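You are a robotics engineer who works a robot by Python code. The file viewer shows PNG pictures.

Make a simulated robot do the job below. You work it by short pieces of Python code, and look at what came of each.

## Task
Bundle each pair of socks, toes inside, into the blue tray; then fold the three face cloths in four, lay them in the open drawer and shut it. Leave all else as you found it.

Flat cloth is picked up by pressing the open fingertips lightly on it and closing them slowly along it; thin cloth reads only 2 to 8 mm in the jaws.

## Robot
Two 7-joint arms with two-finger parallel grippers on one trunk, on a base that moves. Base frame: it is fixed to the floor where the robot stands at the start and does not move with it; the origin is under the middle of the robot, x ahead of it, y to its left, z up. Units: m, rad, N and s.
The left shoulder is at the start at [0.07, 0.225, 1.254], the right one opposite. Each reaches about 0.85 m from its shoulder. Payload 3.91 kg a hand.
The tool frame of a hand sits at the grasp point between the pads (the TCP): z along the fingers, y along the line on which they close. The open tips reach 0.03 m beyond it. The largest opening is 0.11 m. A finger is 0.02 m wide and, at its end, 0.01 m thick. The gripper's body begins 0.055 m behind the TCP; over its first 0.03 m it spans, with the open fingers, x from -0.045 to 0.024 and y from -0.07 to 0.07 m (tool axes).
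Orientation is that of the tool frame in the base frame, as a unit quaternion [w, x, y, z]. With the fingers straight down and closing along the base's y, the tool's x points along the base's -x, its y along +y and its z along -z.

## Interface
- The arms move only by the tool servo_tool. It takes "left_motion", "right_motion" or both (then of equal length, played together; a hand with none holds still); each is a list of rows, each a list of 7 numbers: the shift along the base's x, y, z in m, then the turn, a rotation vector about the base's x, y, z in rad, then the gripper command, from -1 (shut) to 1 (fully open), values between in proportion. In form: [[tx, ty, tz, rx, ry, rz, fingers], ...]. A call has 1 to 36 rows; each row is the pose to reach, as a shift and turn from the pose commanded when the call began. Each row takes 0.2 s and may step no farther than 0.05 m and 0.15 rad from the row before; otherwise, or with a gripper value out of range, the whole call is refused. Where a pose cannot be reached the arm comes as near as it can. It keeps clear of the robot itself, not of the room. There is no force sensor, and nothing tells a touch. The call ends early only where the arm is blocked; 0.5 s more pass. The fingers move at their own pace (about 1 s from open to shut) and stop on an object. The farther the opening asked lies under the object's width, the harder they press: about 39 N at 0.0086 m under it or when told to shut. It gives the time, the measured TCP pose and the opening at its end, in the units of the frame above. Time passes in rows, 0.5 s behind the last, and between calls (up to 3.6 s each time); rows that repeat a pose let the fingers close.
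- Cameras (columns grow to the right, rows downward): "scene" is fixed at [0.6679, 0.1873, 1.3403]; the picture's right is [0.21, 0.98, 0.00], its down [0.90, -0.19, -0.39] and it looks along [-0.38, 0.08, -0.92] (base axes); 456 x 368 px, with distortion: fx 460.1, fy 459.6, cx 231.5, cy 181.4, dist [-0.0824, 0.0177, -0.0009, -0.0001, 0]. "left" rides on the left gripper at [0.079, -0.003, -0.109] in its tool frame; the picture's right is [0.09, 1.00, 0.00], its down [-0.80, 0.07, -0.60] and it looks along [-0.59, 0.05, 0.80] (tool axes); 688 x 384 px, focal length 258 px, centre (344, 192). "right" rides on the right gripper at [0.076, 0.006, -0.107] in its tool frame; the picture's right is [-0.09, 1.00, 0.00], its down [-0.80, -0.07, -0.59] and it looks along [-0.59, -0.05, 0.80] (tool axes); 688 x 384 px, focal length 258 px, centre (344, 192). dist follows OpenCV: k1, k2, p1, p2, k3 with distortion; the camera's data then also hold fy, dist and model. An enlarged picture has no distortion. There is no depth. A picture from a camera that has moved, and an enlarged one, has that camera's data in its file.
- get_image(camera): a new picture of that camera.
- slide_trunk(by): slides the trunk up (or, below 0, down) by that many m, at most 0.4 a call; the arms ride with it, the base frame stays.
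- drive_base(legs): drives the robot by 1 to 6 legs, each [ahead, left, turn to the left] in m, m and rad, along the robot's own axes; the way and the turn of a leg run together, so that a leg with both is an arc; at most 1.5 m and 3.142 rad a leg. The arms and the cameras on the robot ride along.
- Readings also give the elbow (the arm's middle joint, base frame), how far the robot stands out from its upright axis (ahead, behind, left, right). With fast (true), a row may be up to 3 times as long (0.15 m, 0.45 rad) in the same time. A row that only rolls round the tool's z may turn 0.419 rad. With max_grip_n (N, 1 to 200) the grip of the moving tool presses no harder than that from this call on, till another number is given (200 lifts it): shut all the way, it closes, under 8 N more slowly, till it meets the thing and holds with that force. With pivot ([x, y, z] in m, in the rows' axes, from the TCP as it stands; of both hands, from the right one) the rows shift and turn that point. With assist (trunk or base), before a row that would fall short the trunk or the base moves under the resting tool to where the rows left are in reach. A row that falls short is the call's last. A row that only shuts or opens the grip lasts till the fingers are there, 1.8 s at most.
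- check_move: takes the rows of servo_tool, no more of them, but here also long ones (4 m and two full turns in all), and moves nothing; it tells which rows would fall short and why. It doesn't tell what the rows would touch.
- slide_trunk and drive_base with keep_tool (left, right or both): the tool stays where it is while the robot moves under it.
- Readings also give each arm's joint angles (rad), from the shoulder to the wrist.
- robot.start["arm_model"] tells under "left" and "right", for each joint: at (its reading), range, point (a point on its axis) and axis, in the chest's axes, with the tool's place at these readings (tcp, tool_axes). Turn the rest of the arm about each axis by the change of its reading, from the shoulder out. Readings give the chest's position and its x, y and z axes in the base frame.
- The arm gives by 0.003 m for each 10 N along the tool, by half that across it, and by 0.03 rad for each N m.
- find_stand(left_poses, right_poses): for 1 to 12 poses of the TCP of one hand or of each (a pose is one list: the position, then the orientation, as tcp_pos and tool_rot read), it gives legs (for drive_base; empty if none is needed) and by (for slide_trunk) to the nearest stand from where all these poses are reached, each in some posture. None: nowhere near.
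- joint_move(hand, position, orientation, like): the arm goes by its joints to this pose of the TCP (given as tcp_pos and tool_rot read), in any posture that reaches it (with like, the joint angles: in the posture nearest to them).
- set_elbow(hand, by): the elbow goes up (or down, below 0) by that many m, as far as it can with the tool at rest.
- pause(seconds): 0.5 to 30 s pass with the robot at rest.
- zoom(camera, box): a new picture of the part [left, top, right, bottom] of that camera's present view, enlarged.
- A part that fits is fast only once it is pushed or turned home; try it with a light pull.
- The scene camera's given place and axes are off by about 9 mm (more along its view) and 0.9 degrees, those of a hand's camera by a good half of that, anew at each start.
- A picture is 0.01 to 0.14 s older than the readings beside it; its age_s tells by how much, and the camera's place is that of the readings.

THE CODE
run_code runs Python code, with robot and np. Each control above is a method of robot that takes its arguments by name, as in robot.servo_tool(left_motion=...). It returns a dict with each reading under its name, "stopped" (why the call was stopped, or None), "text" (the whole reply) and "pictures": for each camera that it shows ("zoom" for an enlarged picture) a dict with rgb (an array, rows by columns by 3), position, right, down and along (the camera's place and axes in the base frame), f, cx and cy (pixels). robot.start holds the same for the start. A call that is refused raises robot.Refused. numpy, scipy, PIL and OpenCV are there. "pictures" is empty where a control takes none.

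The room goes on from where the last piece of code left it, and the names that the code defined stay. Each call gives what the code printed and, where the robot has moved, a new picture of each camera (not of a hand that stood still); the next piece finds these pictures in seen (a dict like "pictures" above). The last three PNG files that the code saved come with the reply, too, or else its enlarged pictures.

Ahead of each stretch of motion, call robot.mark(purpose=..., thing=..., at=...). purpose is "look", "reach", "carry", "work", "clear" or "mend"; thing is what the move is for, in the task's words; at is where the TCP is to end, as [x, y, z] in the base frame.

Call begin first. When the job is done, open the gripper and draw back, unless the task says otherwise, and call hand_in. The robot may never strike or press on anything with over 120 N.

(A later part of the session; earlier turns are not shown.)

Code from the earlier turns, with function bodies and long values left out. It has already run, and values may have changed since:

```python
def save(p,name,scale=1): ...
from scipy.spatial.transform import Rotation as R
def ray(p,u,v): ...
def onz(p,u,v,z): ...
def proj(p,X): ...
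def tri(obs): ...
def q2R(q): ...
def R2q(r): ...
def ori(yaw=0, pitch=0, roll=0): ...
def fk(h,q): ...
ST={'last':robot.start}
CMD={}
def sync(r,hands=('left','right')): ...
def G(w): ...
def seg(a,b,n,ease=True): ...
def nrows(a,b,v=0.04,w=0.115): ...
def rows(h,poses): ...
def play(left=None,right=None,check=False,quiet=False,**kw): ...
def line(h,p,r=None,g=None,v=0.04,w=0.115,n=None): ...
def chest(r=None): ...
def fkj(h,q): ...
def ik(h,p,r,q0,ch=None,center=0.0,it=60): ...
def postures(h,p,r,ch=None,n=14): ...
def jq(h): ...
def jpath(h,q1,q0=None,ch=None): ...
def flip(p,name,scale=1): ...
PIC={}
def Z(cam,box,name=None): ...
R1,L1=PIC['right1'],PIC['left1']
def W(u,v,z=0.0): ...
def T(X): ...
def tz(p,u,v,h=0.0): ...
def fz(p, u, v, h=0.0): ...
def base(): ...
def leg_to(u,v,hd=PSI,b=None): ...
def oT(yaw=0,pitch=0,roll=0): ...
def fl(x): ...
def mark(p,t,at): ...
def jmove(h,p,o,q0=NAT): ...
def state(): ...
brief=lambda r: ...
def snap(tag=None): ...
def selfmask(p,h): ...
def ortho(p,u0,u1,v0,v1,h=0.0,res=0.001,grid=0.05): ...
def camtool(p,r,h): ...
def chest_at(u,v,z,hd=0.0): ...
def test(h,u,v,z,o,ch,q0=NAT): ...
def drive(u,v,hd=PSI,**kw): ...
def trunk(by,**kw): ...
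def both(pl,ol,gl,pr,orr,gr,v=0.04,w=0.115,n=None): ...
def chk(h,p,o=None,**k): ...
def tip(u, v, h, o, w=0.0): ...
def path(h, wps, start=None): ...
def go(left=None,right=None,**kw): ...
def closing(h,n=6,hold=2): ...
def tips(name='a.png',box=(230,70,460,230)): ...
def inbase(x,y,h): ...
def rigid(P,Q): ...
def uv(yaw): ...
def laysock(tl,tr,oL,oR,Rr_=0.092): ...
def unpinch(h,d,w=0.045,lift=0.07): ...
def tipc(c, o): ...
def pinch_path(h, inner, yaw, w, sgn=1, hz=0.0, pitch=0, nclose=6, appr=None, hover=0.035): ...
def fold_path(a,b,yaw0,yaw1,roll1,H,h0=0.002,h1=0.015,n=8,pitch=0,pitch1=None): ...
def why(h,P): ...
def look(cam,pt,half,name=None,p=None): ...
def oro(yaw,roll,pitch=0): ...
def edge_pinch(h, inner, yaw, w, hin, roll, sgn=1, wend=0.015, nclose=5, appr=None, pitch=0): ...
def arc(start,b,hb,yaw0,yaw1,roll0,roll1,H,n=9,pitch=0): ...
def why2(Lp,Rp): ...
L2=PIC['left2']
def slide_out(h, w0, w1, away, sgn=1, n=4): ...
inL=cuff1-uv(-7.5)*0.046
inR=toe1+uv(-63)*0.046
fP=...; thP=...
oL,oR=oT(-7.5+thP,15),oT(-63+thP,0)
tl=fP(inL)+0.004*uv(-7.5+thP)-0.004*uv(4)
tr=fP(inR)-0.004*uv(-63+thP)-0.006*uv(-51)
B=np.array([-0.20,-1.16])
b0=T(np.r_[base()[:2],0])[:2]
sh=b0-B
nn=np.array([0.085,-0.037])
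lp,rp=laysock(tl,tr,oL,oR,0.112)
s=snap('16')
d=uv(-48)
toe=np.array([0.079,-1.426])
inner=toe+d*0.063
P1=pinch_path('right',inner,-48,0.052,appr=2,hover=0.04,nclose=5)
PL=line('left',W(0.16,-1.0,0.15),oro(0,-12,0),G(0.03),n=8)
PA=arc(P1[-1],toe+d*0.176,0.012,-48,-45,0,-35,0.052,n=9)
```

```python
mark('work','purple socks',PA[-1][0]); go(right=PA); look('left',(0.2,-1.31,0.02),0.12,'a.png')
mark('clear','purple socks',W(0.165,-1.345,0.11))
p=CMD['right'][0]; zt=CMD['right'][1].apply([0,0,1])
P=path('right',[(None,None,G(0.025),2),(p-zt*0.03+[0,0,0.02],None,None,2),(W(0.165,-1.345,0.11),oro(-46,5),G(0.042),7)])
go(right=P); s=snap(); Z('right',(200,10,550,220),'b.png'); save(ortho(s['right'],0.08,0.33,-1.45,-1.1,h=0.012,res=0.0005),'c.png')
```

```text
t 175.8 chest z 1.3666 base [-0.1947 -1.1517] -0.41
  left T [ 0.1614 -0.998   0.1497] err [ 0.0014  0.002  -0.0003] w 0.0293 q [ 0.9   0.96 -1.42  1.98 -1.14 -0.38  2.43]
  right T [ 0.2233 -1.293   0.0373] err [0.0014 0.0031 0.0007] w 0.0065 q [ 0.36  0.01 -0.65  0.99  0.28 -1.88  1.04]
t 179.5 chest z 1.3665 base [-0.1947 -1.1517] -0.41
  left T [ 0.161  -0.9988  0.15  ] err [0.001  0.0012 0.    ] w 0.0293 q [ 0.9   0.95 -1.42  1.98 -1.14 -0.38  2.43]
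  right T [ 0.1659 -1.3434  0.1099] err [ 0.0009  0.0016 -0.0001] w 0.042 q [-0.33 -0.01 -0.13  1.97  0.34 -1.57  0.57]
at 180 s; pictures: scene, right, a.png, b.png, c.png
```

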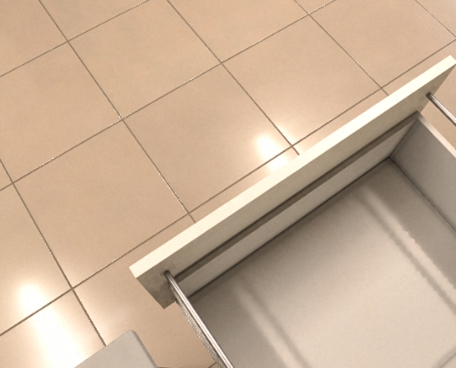

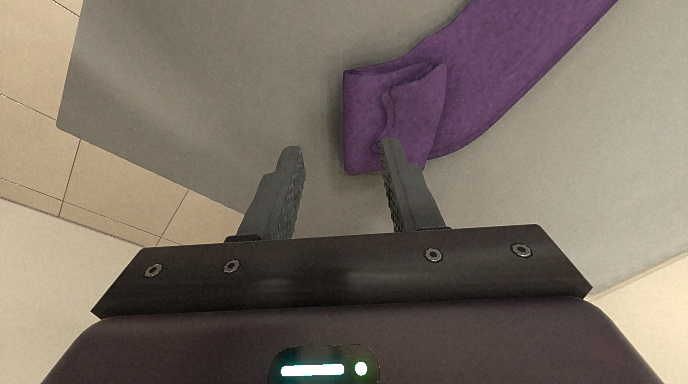

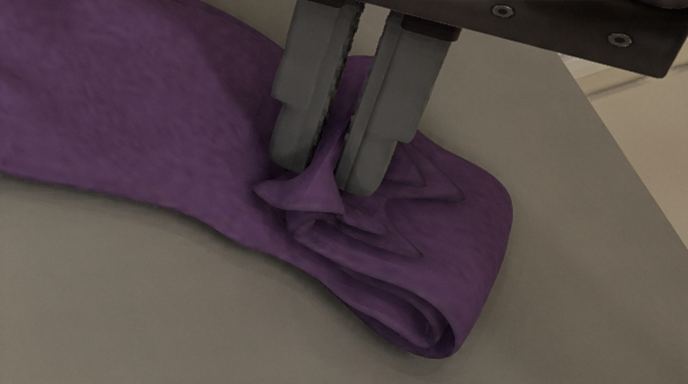

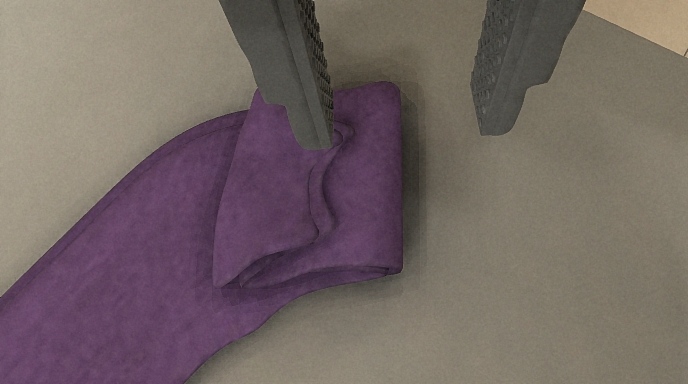

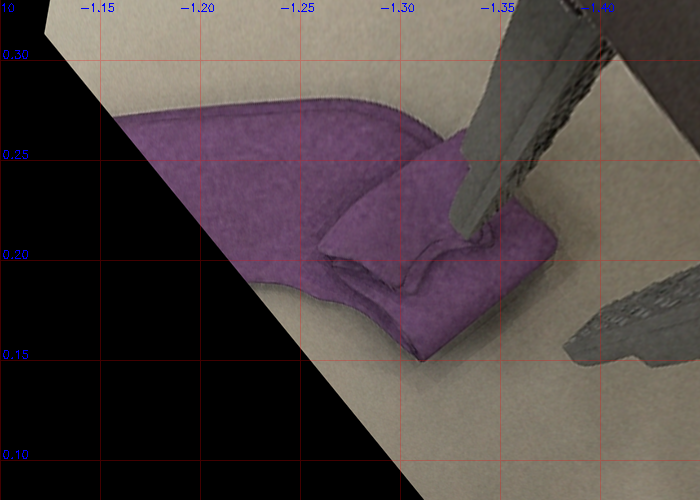

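```python
d=uv(-49); inner=np.array([0.179,-1.345])+d*0.026
P1=edge_pinch('right',inner,-49,0.037,0.0055,8,wend=0.007,appr=2,nclose=4)
PA=arc(P1[-1],(0.231,-1.236),0.016,-49,3,8,-35,0.052,n=10)
why('right',P1+PA)
mark('reach','purple socks',P1[-1][0]); go(right=P1); Z('right',(200,50,490,230),'a.png');
```

```text
right 23 every row is in reach
t 182.7 chest z 1.3674 base [-0.1947 -1.1517] -0.41
  left T [ 0.1608 -0.9987  0.15  ] err [0.0008 0.0013 0.    ] w 0.0293 q [ 0.9   0.95 -1.42  1.98 -1.14 -0.38  2.43]
  right T [ 0.1942 -1.3315  0.0376] err [0.0013 0.0015 0.0029] w 0.0044 q [-0.25 -0.15 -0.01  1.69  0.21 -1.32  0.61]
at 183 s; pictures: scene, right, a.png
```

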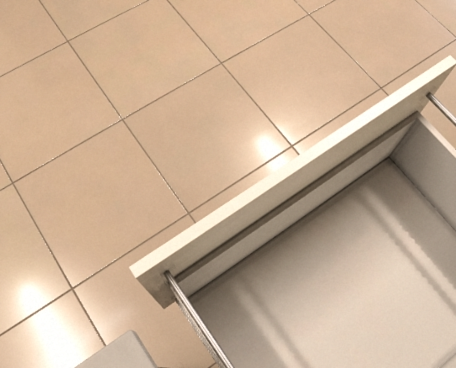

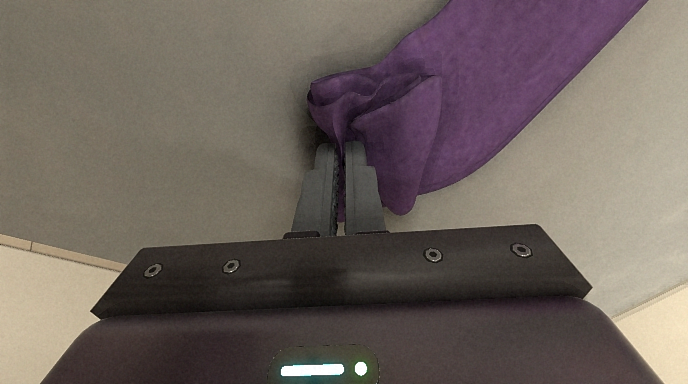

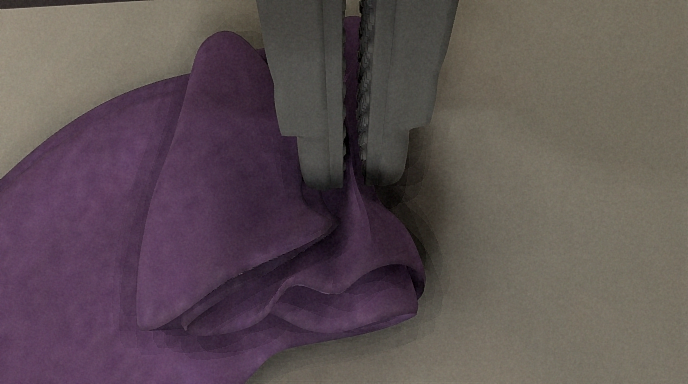

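```python
mark('work','purple socks',PA[-1][0]); go(right=PA); look('left',(0.22,-1.24,0.02),0.12,'a.png')
mark('clear','purple socks',W(0.215,-1.19,0.115))
p=CMD['right'][0]; zt=CMD['right'][1].apply([0,0,1])
P=path('right',[(None,None,G(0.025),2),(p-zt*0.035+[0,0,0.015],None,None,2),(W(0.215,-1.19,0.115),oro(3,-8),G(0.045),5)])
go(right=P); s=snap(); Z('right',(170,10,520,220),'b.png'); save(ortho(s['right'],0.1,0.33,-1.4,-1.05,h=0.012,res=0.0005),'c.png')
```

```text
t 185.2 chest z 1.3675 base [-0.1947 -1.1517] -0.41
  left T [ 0.1605 -0.9984  0.15  ] err [0.0005 0.0016 0.    ] w 0.0293 q [ 0.9   0.95 -1.42  1.98 -1.14 -0.38  2.43]
  right T [ 0.2305 -1.2159  0.0414] err [0.0004 0.003  0.0008] w 0.0036 q [ 0.42  0.03 -1.09  1.07  0.08 -1.76  0.82]
t 188.9 chest z 1.3674 base [-0.1947 -1.1517] -0.41
  left T [ 0.1614 -0.9984  0.1497] err [ 0.0014  0.0016 -0.0003] w 0.0293 q [ 0.9   0.95 -1.42  1.98 -1.14 -0.38  2.43]
  right T [ 0.2161 -1.1868  0.1142] err [ 0.0011  0.0032 -0.0008] w 0.0445 q [ 0.13  0.06 -0.68  1.6   0.06 -1.74  0.55]
at 189 s; pictures: scene, right, a.png, b.png, c.png
```

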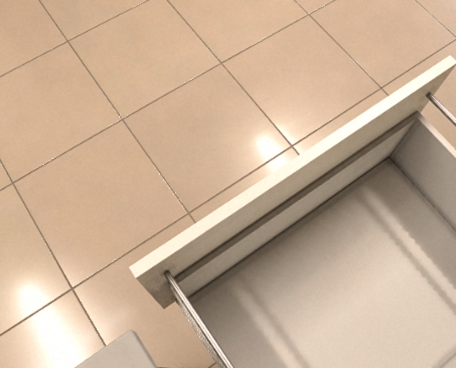

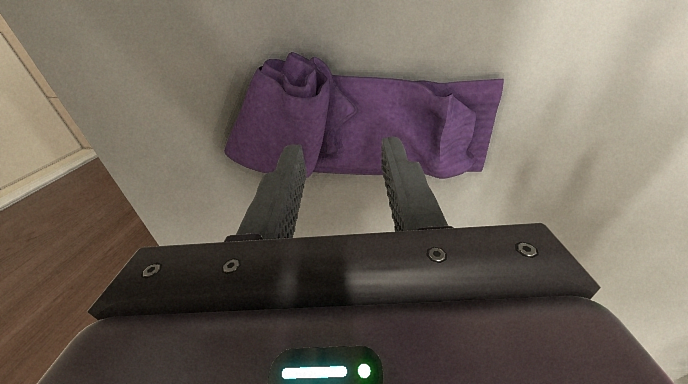

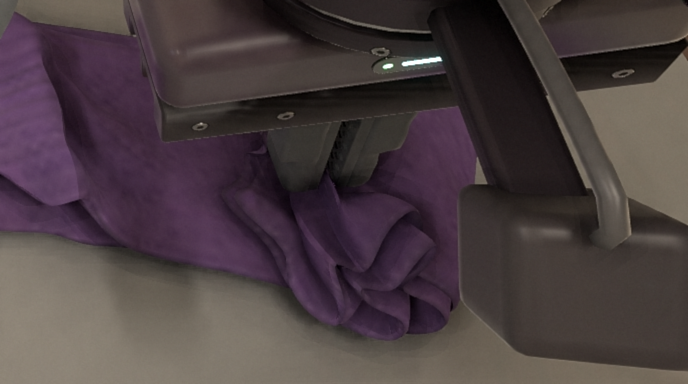

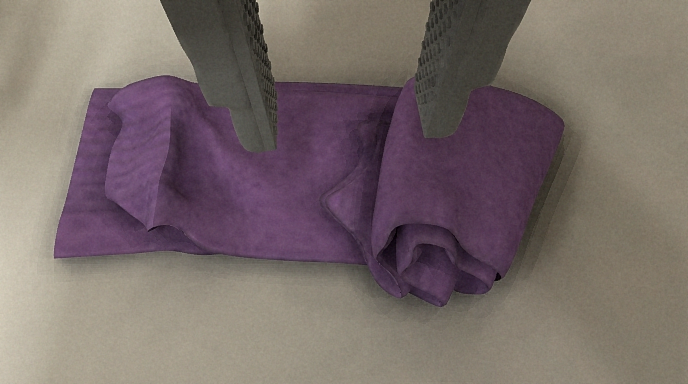

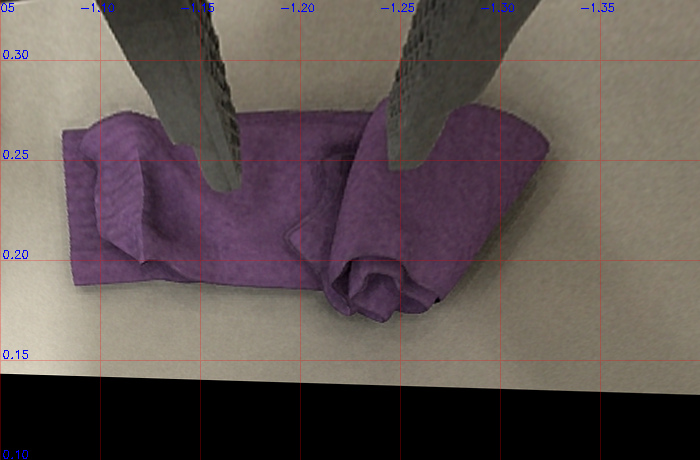

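```python
P1=edge_pinch('right',(0.232,-1.268),-25,0.047,0.009,9,wend=0.009,appr=3,nclose=4)
P1=path('right',[(P1[2][0]+[0,0,0.01],P1[2][1],P1[2][2],5)])+P1[3:]
PA=arc(P1[-1],(0.228,-1.162),0.024,-25,12,9,-40,0.055,n=10)
PL=line('left',W(0.15,-0.9,0.15),oro(0,-18,0),G(0.03),n=6)
why2(PL,P1+PA)
```

```text
26 right hand would fall short: row 26 (row 26: the arm would meet the robot's body; short by 0.012 m and 0.07 rad; no clear posture reaches the last pose from here; it does with the base 0.1 m ahead and 0.0 to the left; it does with the tool turned by [0.419, 0.297, 0.0] rad about the base axes; with assist the robot looks for a place from which the rows are in reach)
at 189 s; pictures: scene
```

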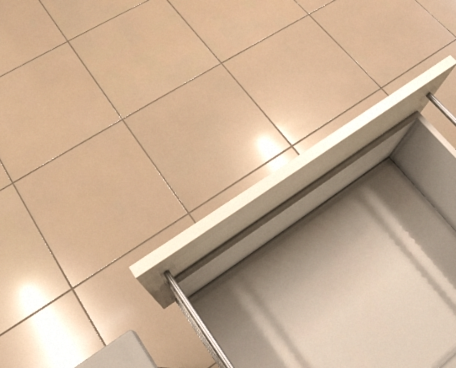

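```python
PA=arc(P1[-1],(0.228,-1.162),0.024,-25,5,9,-31,0.055,n=10)
why2(PL,P1+PA)
mark('reach','purple socks',P1[-1][0]); go(PL,P1); Z('right',(200,50,490,230),'a.png')
mark('work','purple socks',PA[-1][0]); go(right=PA[:6]); Z('right',(180,20,510,230),'b.png'); look('left',(0.22,-1.2,0.03),0.12,'c.png');
```

```text
26 every row is in reach
t 193.1 chest z 1.3674 base [-0.1947 -1.1517] -0.41
  left T [ 0.151  -0.8987  0.1498] err [ 0.001   0.0013 -0.0002] w 0.0293 q [ 0.81  1.29 -1.38  1.98 -0.96 -0.12  2.11]
  right T [ 0.2295 -1.275   0.0397] err [0.0014 0.0013 0.0018] w 0.0055 q [-0.11 -0.16 -0.09  1.55  0.11 -1.37  0.39]
t 195.5 chest z 1.3674 base [-0.1947 -1.1517] -0.41
  left T [ 0.1513 -0.8987  0.1497] err [ 0.0013  0.0013 -0.0003] w 0.0293 q [ 0.81  1.29 -1.38  1.98 -0.96 -0.12  2.11]
  right T [ 0.23   -1.1908  0.0988] err [ 0.0003  0.0015 -0.0002] w 0.0051 q [ 0.25  0.05 -0.79  1.43  0.2  -1.77  0.66]
at 195 s; pictures: scene, right, left, a.png, b.png, c.png
```

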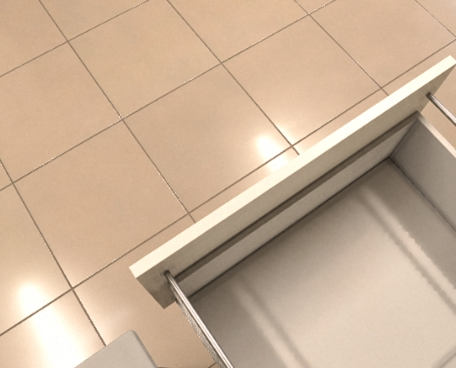

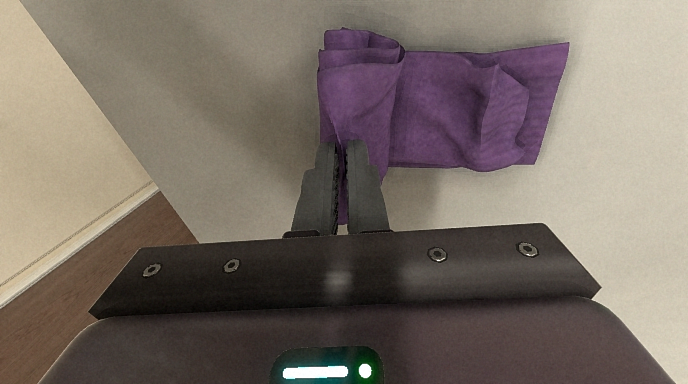

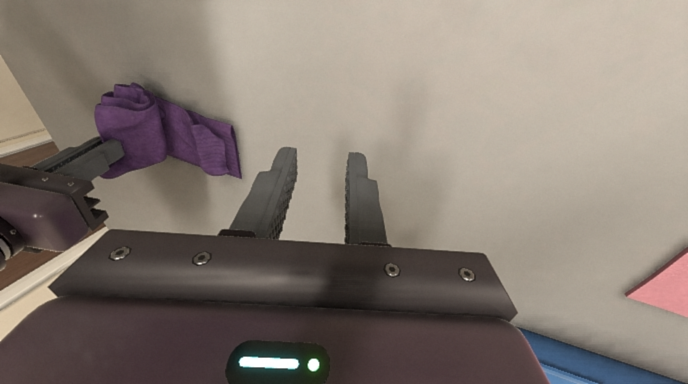

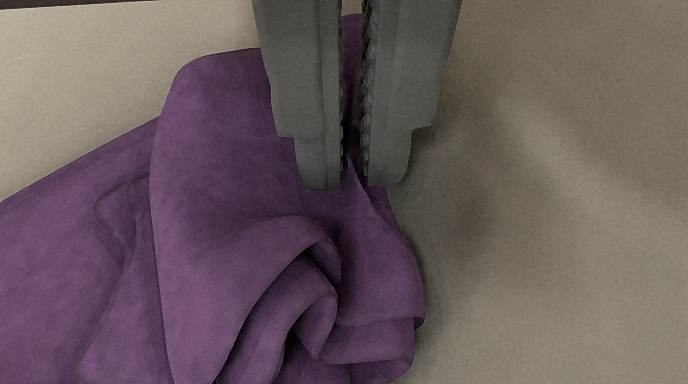

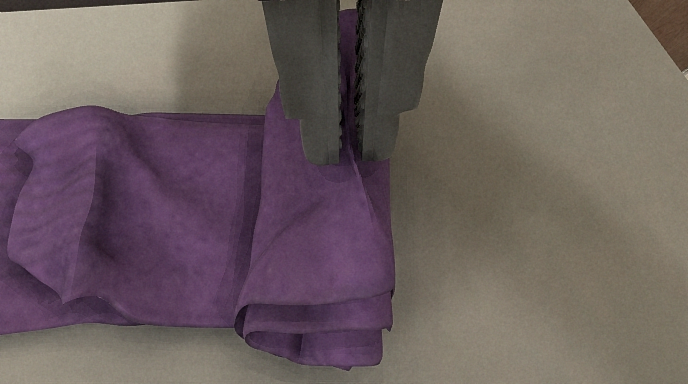

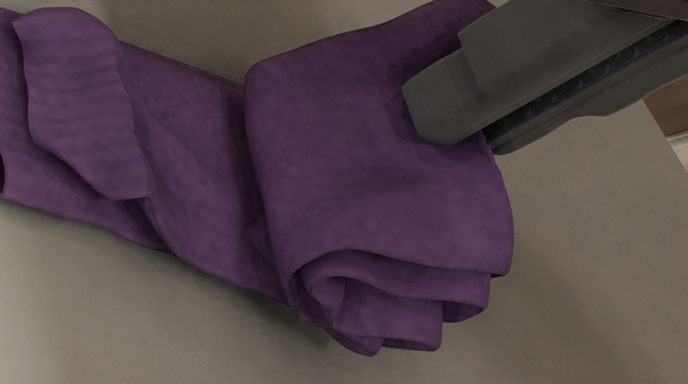

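```python
mark('work','purple socks',PA[-1][0])
keep=[x for x in CMD['right']]
drive(-0.17,-0.98,keep_tool='right'); state()
c0=T(CMD['right'][0]+CMD['right'][1].apply([0,0,0.03])); print(c0)
o1=oro(2,-62)
P=path('right',[(tipc((0.229,-1.185,0.068),o1),o1,None,7)])
go(right=P); Z('right',(180,20,510,230),'a.png');
```

```text
t 199.6 chest z 1.3674 base [-0.1745 -0.9794] 0.28
  left T [ 0.1742 -0.7257  0.1499] err [0. 0. 0.] w 0.0293 q [ 0.81  1.29 -1.38  1.98 -0.96 -0.12  2.11]
  right T [ 0.2296 -1.1923  0.0989] err [0. 0. 0.] w 0.0051 q [-0.05  0.29 -0.41  1.75  0.16 -1.72  0.38]
[ 0.2286 -1.2     0.0699]
Traceback (most recent call last):
  File "code67", line 7, in <module>
    go(right=P); Z('right',(180,20,510,230),'a.png');
    ~~^^^^^^^^^
  File "code26", line 18, in go
    if 'every row is in reach' not in t or 'short' in t: raise Exception('CHECK: '+t)
                                                         ^^^^^^^^^^^^^^^^^^^^^^^^^^^^
Exception: CHECK: right hand would fall short: row 6, 7 (row 6: joint 6 at its end (1 is at the shoulder); short by 0.005 m and 0.087 rad; the last pose is in reach with the trunk moved by 0.05 m; with assist the robot looks for a place from which the rows are in reach)
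at 200 s; pictures: scene, left
```

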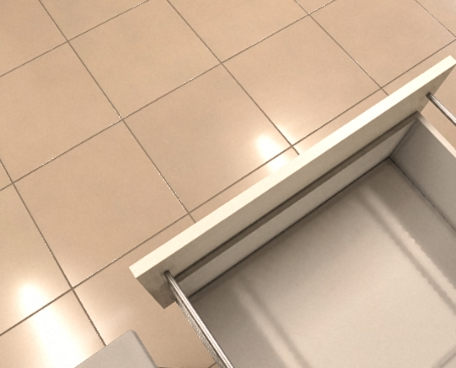

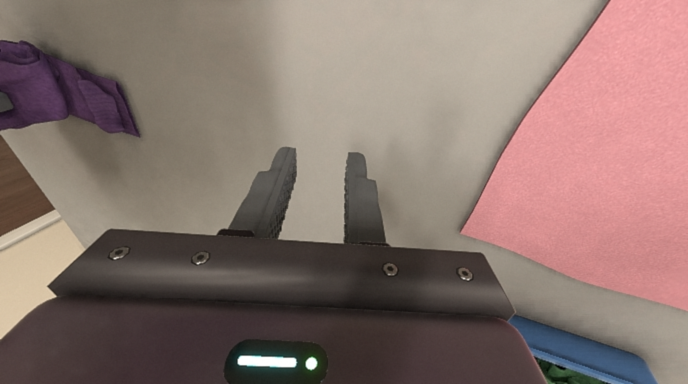

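```python
for rl,hh,pt in [(-62,0.06,0),(-62,0.06,6),(-58,0.06,0),(-60,0.06,10)]:
    o1=oro(2,rl,pt); o2=oro(2,-58,pt)
    P=path('right',[(tipc((0.229,-1.185,hh),o1),o1,None,8),(tipc((0.229,-1.145,0.034),o2),o2,None,4)]); print(rl,hh,pt); why('right',P)
```

```text
-62 0.06 0
right 12 right hand would fall short: row 7, 8, 9, 10 (row 7: joint 6 at its end (1 is at the shoulder); short by 0.004 m and 0.052 rad; another posture of the arm reaches the last pose; with assist the robot looks for a place from which the rows are in reach)
-62 0.06 6
right 12 right hand would fall short: row 8 (row 8: joint 6 at its end (1 is at the shoulder); short by 0.003 m and 0.052 rad; another posture of the arm reaches the last pose; with assist the robot looks for a place from which the rows are in reach)
-58 0.06 0
right 12 right hand would fall short: row 8, 9 (row 8: joint 6 at its end (1 is at the shoulder); short by 0.003 m and 0.052 rad; another posture of the arm reaches the last pose; with assist the robot looks for a place from which the rows are in reach)
-60 0.06 10
right 12 every row is in reach
at 200 s; pictures: scene
```

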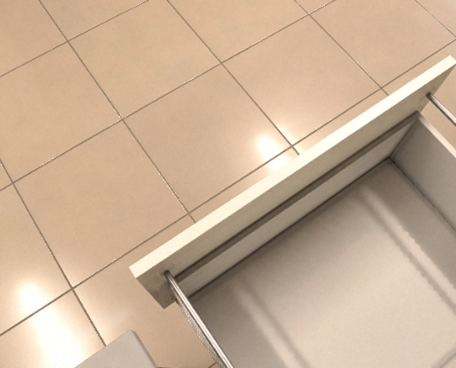

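```python
go(right=P); Z('right',(170,20,520,240),'a.png'); look('left',(0.22,-1.15,0.02),0.12,'b.png');
```

```text
t 202.4 chest z 1.3674 base [-0.1745 -0.9796] 0.28
  left T [ 0.1743 -0.725   0.1496] err [ 0.0001  0.0007 -0.0003] w 0.0293 q [ 0.81  1.29 -1.38  1.98 -0.96 -0.12  2.11]
  right T [ 0.223  -1.1197  0.05  ] err [0.0001 0.0004 0.0003] w 0.0049 q [ 0.51  0.2  -1.48  1.17  0.04 -1.94  1.02]
at 202 s; pictures: scene, right, a.png, b.png
```

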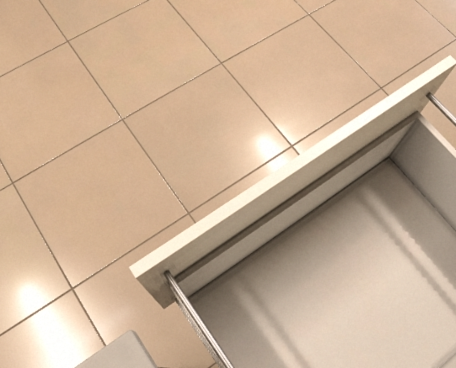

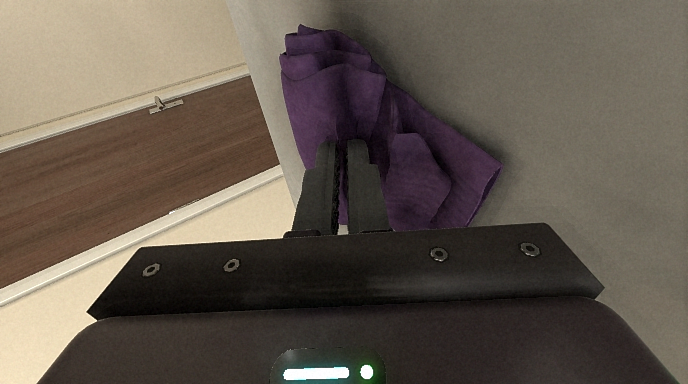

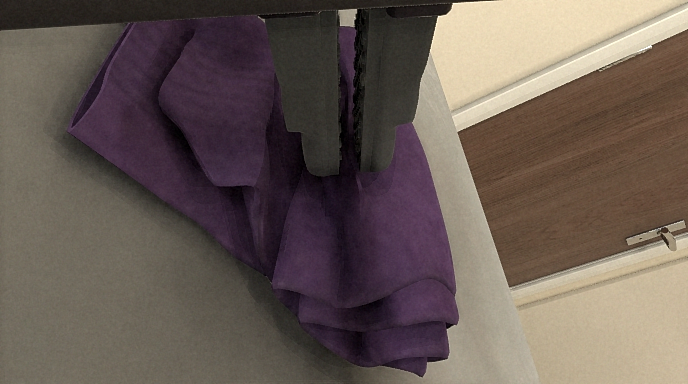

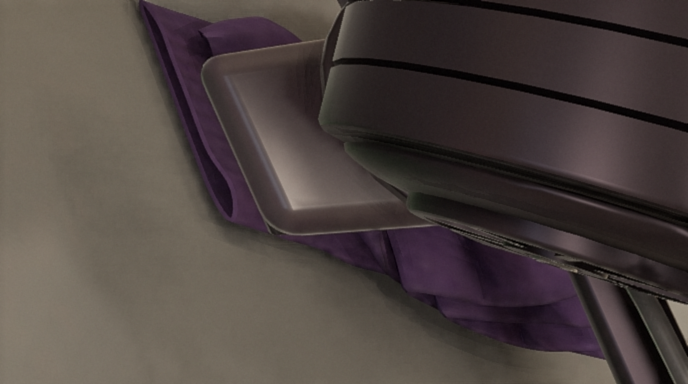

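```python
mark('clear','purple socks',W(0.21,-1.1,0.12))
p=CMD['right'][0]; zt=CMD['right'][1].apply([0,0,1])
P=path('right',[(None,None,G(0.02),2),(p-zt*0.025+[0,0,0.008],None,None,2),(W(0.21,-1.1,0.12),oro(2,0,4),G(0.05),9)])
go(right=P); s=snap(); Z('right',(190,10,500,200),'b.png'); save(ortho(s['right'],0.1,0.33,-1.3,-0.95,h=0.012,res=0.0005),'c.png');look('left',(0.22,-1.12,0.02),0.12,'a.png');
```

```text
t 206.1 chest z 1.3674 base [-0.1746 -0.9795] 0.28
  left T [ 0.1744 -0.725   0.1495] err [ 0.0002  0.0008 -0.0004] w 0.0293 q [ 0.81  1.29 -1.38  1.98 -0.96 -0.12  2.11]
  right T [ 0.2103 -1.0993  0.12  ] err [0.0003 0.0007 0.    ] w 0.05 q [-0.2   0.1  -0.37  1.9   0.09 -1.61  0.26]
at 206 s; pictures: scene, right, b.png, c.png, a.png
```

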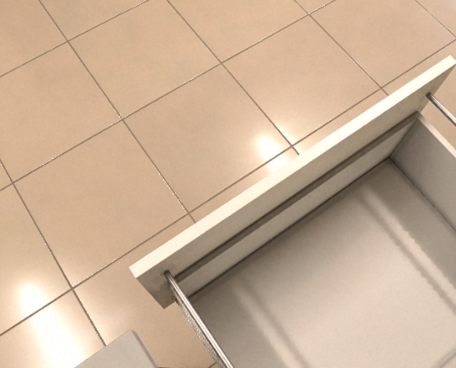

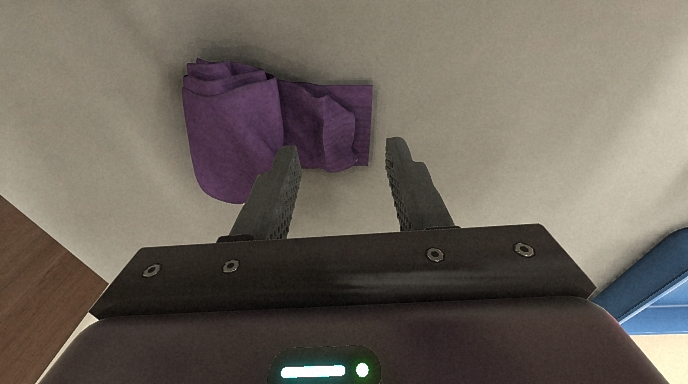

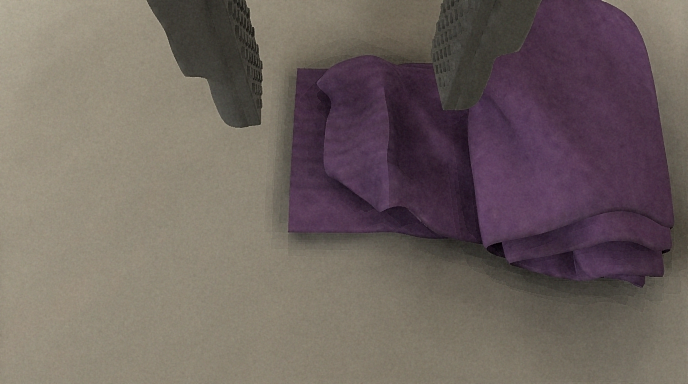

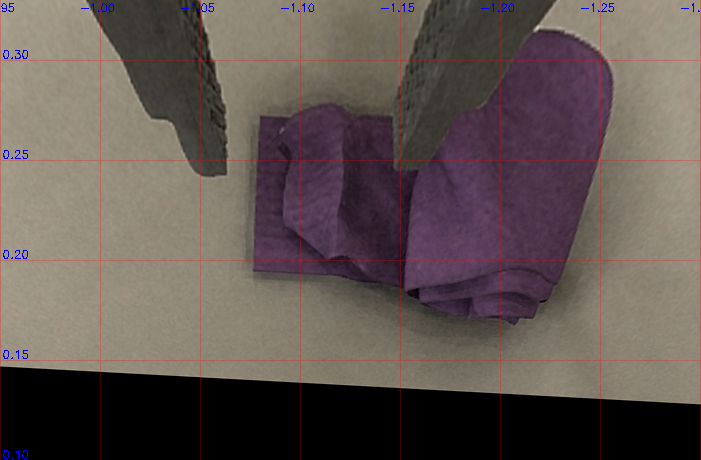

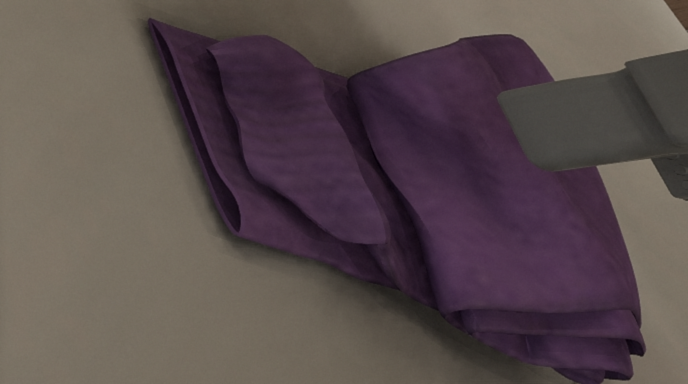

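```python
P1=edge_pinch('right',(0.238,-1.205),-12,0.047,0.011,9,wend=0.009,appr=3,nclose=4,pitch=4)
P1=path('right',[(P1[2][0]+[0,0,0.012],P1[2][1],P1[2][2],4)])+P1[3:]
def via(start,pts):
    # pts: (u,v,h,yaw,roll,pitch,rows) of the tips' centre; even steps, no stop at the joints
    P=[];a=start
    for u,v,h,yw,rl,pt,n in pts:
        o=oro(yw,rl,pt); ca=a[0]+a[1].apply([0,0,0.03]); cb=W(u,v,h); dr=(o*a[1].inv()).as_rotvec()
        for i in range(1,n+1):
            oi=R.from_rotvec(dr*i/n)*a[1]; P.append([ca+(cb-ca)*i/n-oi.apply([0,0,0.03]),oi,start[2]])
        a=P[-1]
    return P
PA=via(P1[-1],[(0.238,-1.195,0.042,-9,-5,5,2),(0.237,-1.16,0.066,-5,-27,8,3),(0.235,-1.122,0.064,-2,-56,10,4),(0.235,-1.095,0.052,0,-58,10,2),(0.235,-1.076,0.037,0,-57,10,2)])
why('right',P1+PA)
```

```text
right 28 right hand would fall short: row 4, 5, 6, 7, 8, 9, 10, 11, 12, 13, 14, 15, 24 (row 4: the arm would meet the robot's body; short by 0.028 m and 0.052 rad; another posture of the arm reaches the last pose; with assist the robot looks for a place from which the rows are in reach)
at 206 s; pictures: scene
```

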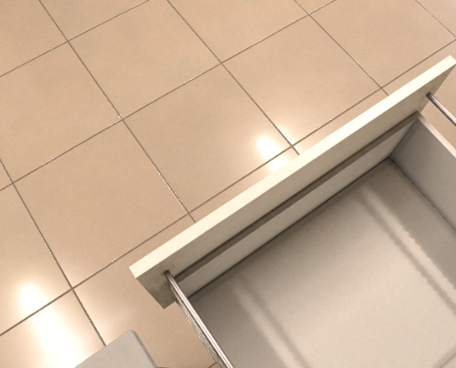

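```python
for yw,rl,pt in [(-12,5,0),(-18,9,0),(-12,9,0),(-20,6,0),(-12,2,0)]:
    P1=edge_pinch('right',(0.238,-1.205),yw,0.047,0.010,rl,wend=0.009,appr=3,nclose=4,pitch=pt)
    P1=path('right',[(P1[2][0]+[0,0,0.012],P1[2][1],P1[2][2],4)])+P1[3:]
    PA=via(P1[-1],[(0.238,-1.195,0.042,-9,-5,4,2),(0.237,-1.16,0.064,-5,-27,10,3),(0.235,-1.122,0.06,-2,-55,14,4),(0.235,-1.095,0.05,0,-57,14,2),(0.235,-1.076,0.037,0,-56,13,2)])
    print(yw,rl,pt);why('right',P1+PA)
```

```text
-12 5 0
right 28 every row is in reach
-18 9 0
right 28 right hand would fall short: row 5, 6, 7, 8, 9, 10, 11, 12, 13, 14, 15 (row 5: the arm would meet the robot's body; short by 0.026 m and 0.0 rad; another posture of the arm reaches the last pose; with assist the robot looks for a place from which the rows are in reach)
-12 9 0
right 28 right hand would fall short: row 5, 6, 7, 8, 9, 10, 11, 12, 13, 14, 15, 16, 19 (row 5: the arm would meet the robot's body; short by 0.017 m and 0.0 rad; another posture of the arm reaches the last pose; with assist the robot looks for a place from which the rows are in reach)
-20 6 0
right 28 every row is in reach
-12 2 0
right 28 every row is in reach
at 206 s; pictures: scene
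```

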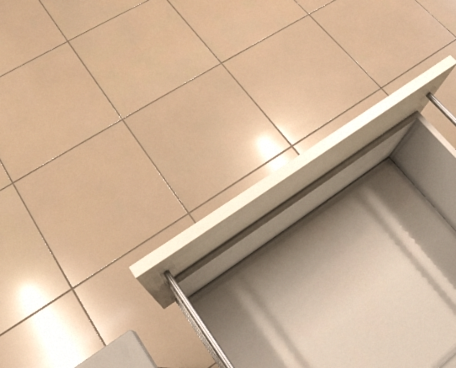

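```python
P1=edge_pinch('right',(0.238,-1.205),-12,0.047,0.010,5,wend=0.009,appr=3,nclose=4,pitch=0)
P1=path('right',[(P1[2][0]+[0,0,0.012],P1[2][1],P1[2][2],4)])+P1[3:]
PA=via(P1[-1],[(0.238,-1.195,0.042,-9,-5,4,2),(0.237,-1.16,0.064,-5,-27,10,3),(0.235,-1.122,0.06,-2,-55,14,4),(0.235,-1.095,0.05,0,-57,14,2),(0.235,-1.076,0.037,0,-56,13,2)])
mark('reach','purple socks',P1[-1][0]); r=go(right=P1)
assert r['right_grip_width']>0.0028
mark('work','purple socks',PA[-1][0]); go(right=PA); Z('right',(170,20,520,240),'a.png');
```

```text
t 209.6 chest z 1.3674 base [-0.1745 -0.9796] 0.28
  left T [ 0.174  -0.7251  0.1497] err [-0.0002  0.0006 -0.0002] w 0.0293 q [ 0.81  1.29 -1.38  1.98 -0.96 -0.12  2.11]
  right T [ 0.2378 -1.2133  0.044 ] err [ 0.0013 -0.0013  0.0045] w 0.0074 q [-0.13 -0.11  0.15  1.62  0.05 -1.46 -0.  ]
t 212.9 chest z 1.3674 base [-0.1746 -0.9795] 0.28
  left T [ 0.1743 -0.7249  0.1496] err [ 0.0001  0.0008 -0.0003] w 0.0293 q [ 0.81  1.29 -1.38  1.98 -0.96 -0.12  2.11]
  right T [ 0.2282 -1.0515  0.0534] err [-0.      0.0002  0.0001] w 0.0059 q [ 0.54  0.01 -1.54  1.    0.18 -1.94  0.94]
at 213 s; pictures: scene, right, a.png
```

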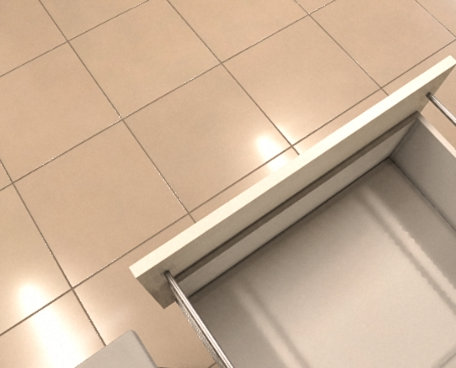

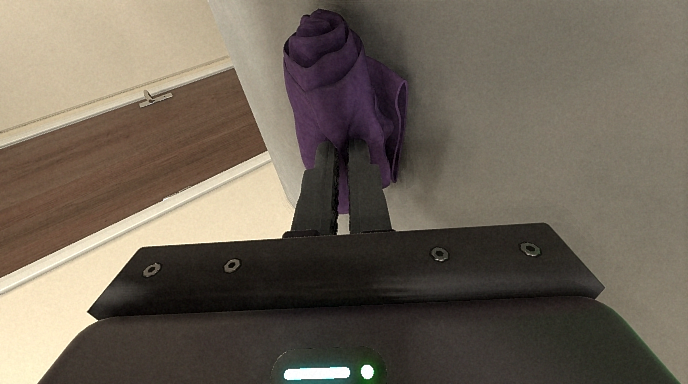

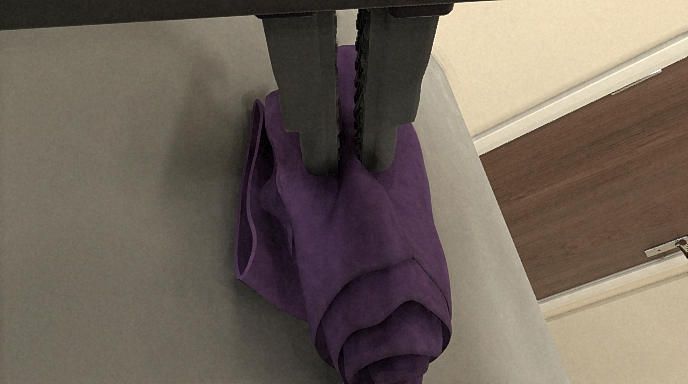

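```python
mark('clear','purple sock bundle',W(0.22,-1.115,0.125))
p=CMD['right'][0]; zt=CMD['right'][1].apply([0,0,1])
P=path('right',[(None,None,G(0.02),2),(p-zt*0.025+[0,0,0.01],None,None,2),(W(0.22,-1.115,0.125),oro(0,0,4),G(0.11),9)])
go(right=P); s=snap(); Z('right',(190,10,500,200),'b.png'); save(ortho(s['right'],0.1,0.35,-1.28,-0.95,h=0.02,res=0.0005),'c.png');look('left',(0.22,-1.12,0.02),0.1,'a.png');
```

```text
t 216.5 chest z 1.3674 base [-0.1746 -0.9795] 0.28
  left T [ 0.1742 -0.725   0.1496] err [ 0.      0.0008 -0.0003] w 0.0293 q [ 0.81  1.29 -1.38  1.98 -0.96 -0.12  2.11]
  right T [ 0.2201 -1.1141  0.1257] err [0.0001 0.0009 0.0007] w 0.11 q [-0.18  0.11 -0.36  1.9   0.26 -1.63  0.12]
at 216 s; pictures: scene, right, b.png, c.png, a.png
```

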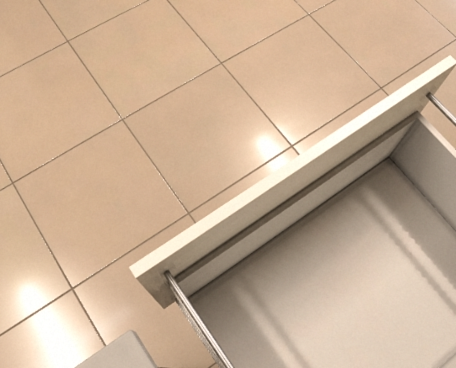

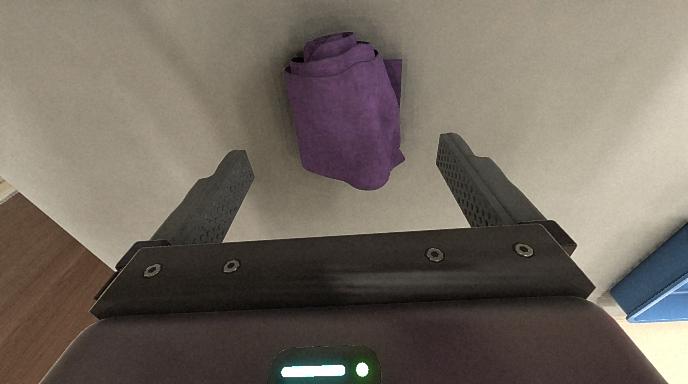

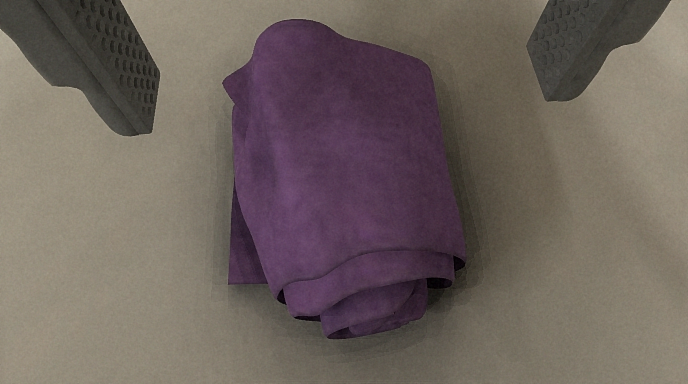

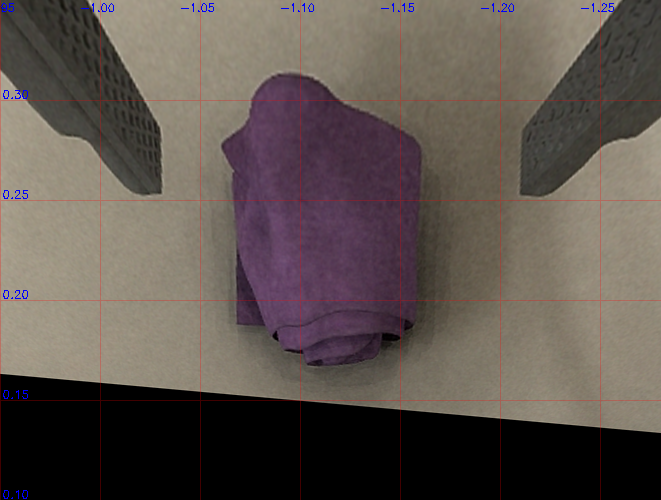

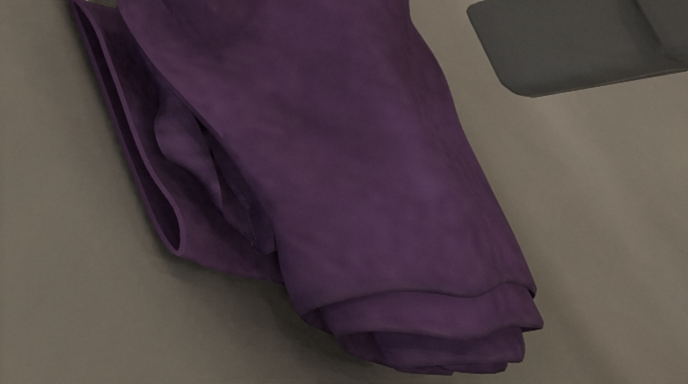

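```python
P1=edge_pinch('right',(0.232,-1.077),0,0.10,0.002,0,wend=0.018,appr=2,nclose=6,pitch=4)
P1=path('right',[(P1[1][0]+[0,0,0.015],P1[1][1],P1[1][2],2)])+P1[2:]
mark('reach','purple sock bundle',P1[-1][0]); r=go(right=P1); Z('right',(200,50,490,230),'a.png')
assert r['right_grip_width']>0.01
B=np.array([-0.10,-0.46]); b0=T(np.r_[base()[:2],0])[:2]
tgt=np.array([0.50,-0.59])+b0-B
P=path('right',[(CMD['right'][0]+[0,0,0.06],None,None,3),(W(*tgt,0.14),oT(0,10),None,6)])
mark('carry','purple sock bundle',W(0.5,-0.59,0.14)); go(right=P); drive(*B); state(); s=snap('17'); Z('right',(170,20,520,240),'b.png')
save(ortho(s['right'],0.38,0.72,-0.8,-0.3,h=0.047),'c.png')
```

```text
t 220.6 chest z 1.3674 base [-0.1745 -0.9796] 0.28
  left T [ 0.174  -0.7251  0.1497] err [-0.0002  0.0006 -0.0002] w 0.0293 q [ 0.81  1.29 -1.38  1.98 -0.96 -0.12  2.11]
  right T [ 0.2311 -1.0856  0.0352] err [0.0012 0.0004 0.0033] w 0.0186 q [-0.12  0.03 -0.4   1.57  0.28 -1.38  0.13]
t 223.2 chest z 1.3674 base [-0.1746 -0.9795] 0.28
  left T [ 0.1743 -0.7251  0.1497] err [ 0.0002  0.0007 -0.0002] w 0.0293 q [ 0.81  1.29 -1.38  1.98 -0.95 -0.12  2.11]
  right T [ 0.4263 -1.1088  0.1399] err [ 0.0008  0.0008 -0.0001] w 0.0184 q [ 0.41 -0.08 -0.21  1.23  0.19 -1.47  0.04]
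t 227.2 chest z 1.3674 base [-0.0944 -0.4591] 0.45
  left T [ 0.2504 -0.2049  0.1494] err [0. 0. 0.] w 0.0293 q [ 0.81  1.29 -1.38  1.98 -0.95 -0.12  2.11]
  right T [ 0.5015 -0.5888  0.1403] err [0. 0. 0.] w 0.0184 q [ 0.41 -0.08 -0.22  1.23  0.19 -1.47  0.04]
at 228 s; pictures: scene, right, left, a.png, b.png, c.png
```

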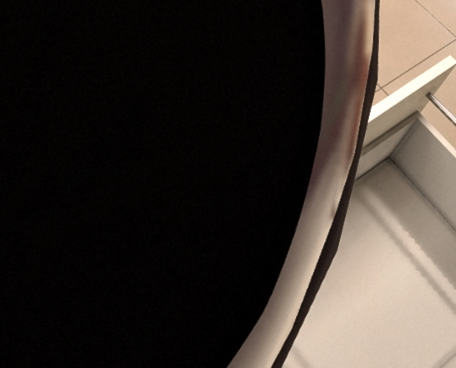

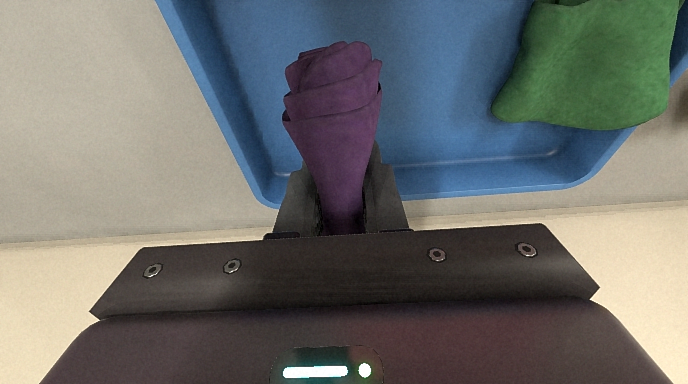

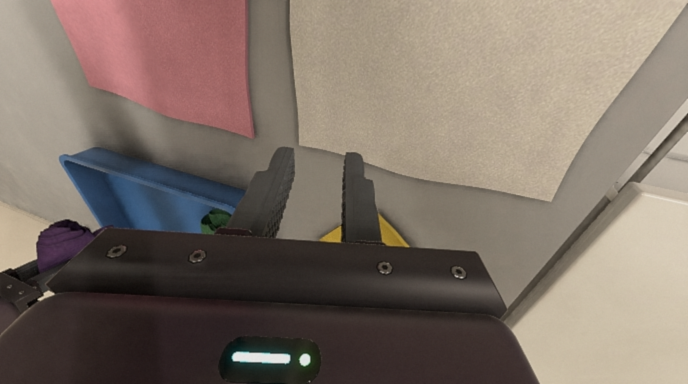

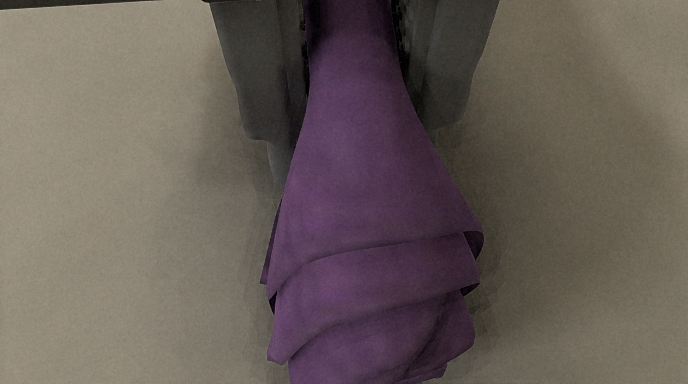

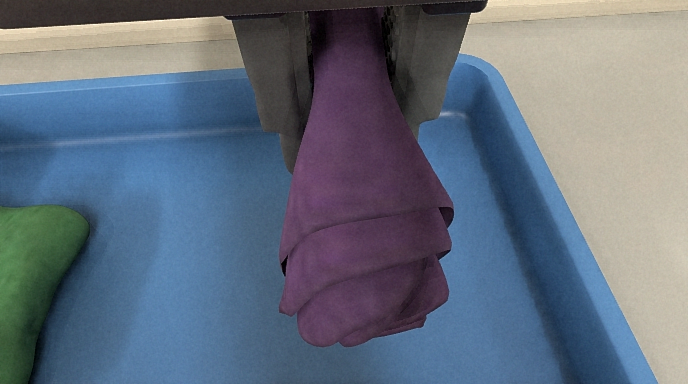

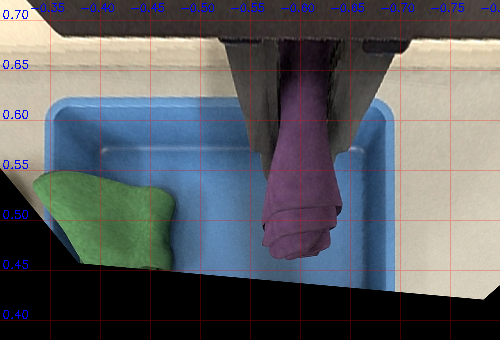

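```python
o=oT(0,5)
P=path('right',[(tip(0.518,-0.585,0.03,o),o,None,3),(tip(0.518,-0.585,0.008,o),o,None,2)])
mark('carry','purple sock bundle',P[-1][0]); go(right=P,quiet=True)
P=path('right',[(None,None,G(0.1),5),(None,None,None,1),(CMD['right'][0]+[0,0,0.07],None,None,3),(W(0.45,-0.57,0.17),oT(0,5),None,3)])
mark('clear','purple sock bundle',P[-1][0]); go(right=P); s=snap('18'); Z('right',(230,30,600,240),'b.png')
save(ortho(s['right'],0.38,0.72,-0.75,-0.3,h=0.03,res=0.0005),'c.png'); print(T(ST['last']['left_elbow']),T([0.6679,0.1873,1.3403]))
```

```text
t 233.1 chest z 1.3672 base [-0.0944 -0.459 ] 0.34
  left T [ 0.2504 -0.2057  0.1496] err [ 0.0001 -0.0008  0.0002] w 0.0293 q [ 0.81  1.29 -1.38  1.98 -0.96 -0.12  2.11]
  right T [ 0.4494 -0.5706  0.1701] err [-0.0006 -0.0006  0.0001] w 0.0998 q [ 0.31 -0.05 -0.28  1.46  0.11 -1.68  0.17]
[0.0499 0.047  0.52  ] [0.1123 0.0704 0.5603]
at 233 s; pictures: scene, right, b.png, c.png
```

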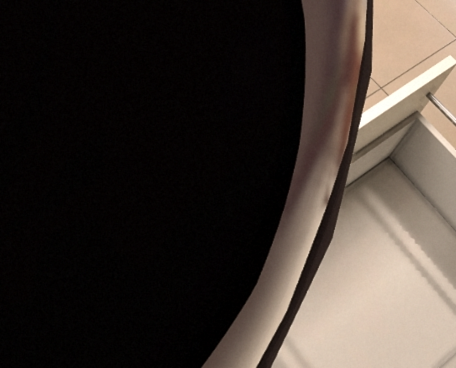

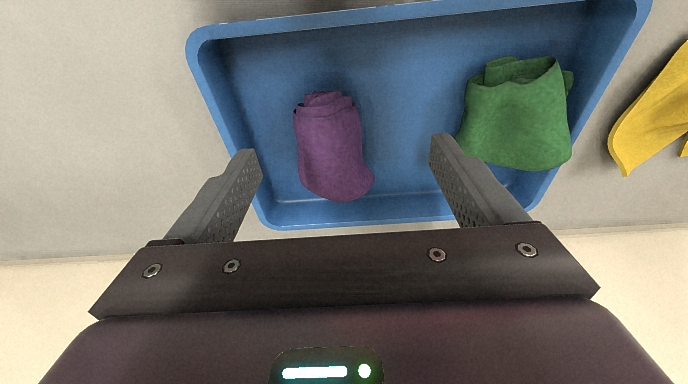

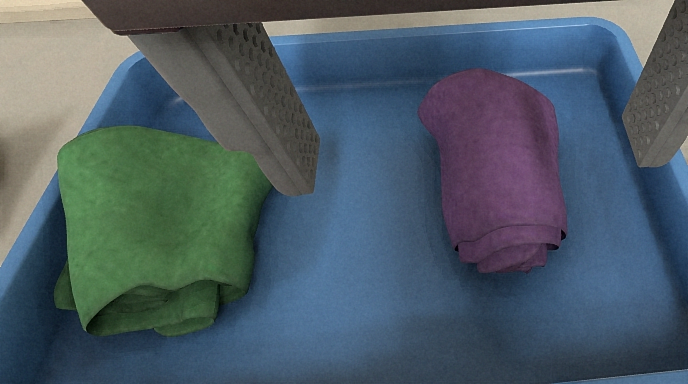

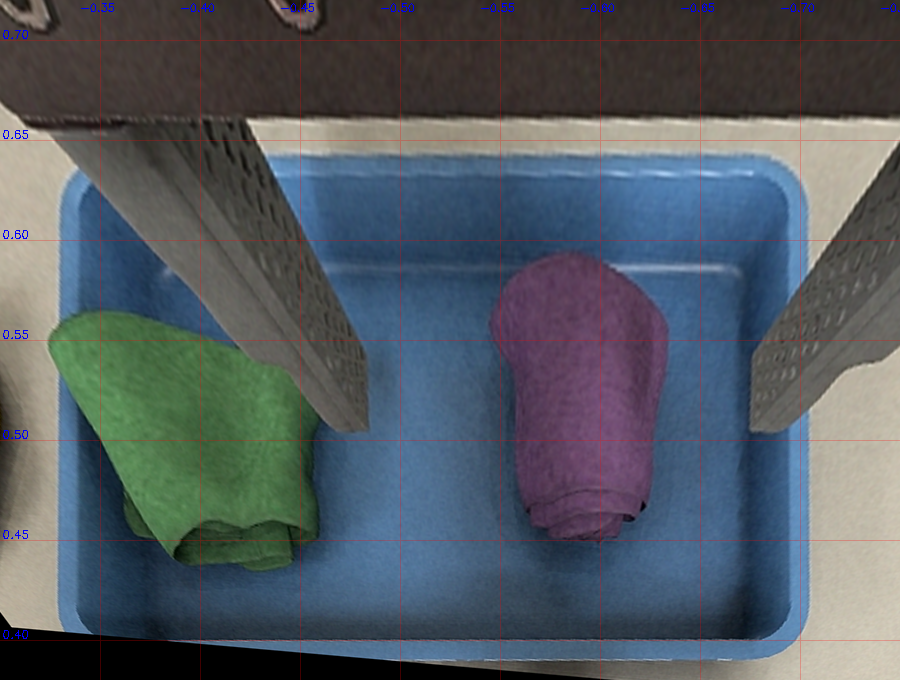

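```python
save(np.hstack([ortho(PIC['left10'],-0.02,0.35,-0.68,0.02,h=0.005),ortho(PIC['left17'],-0.02,0.35,-0.68,0.02,h=0.005)]),'a.png')
save(np.hstack([ortho(R1,-0.02,0.7,-0.68,0.02,h=0.005),ortho(L2,-0.02,0.7,-0.68,0.02,h=0.005)]),'b.png')
```

```text
at 233 s; pictures: a.png, b.png
```

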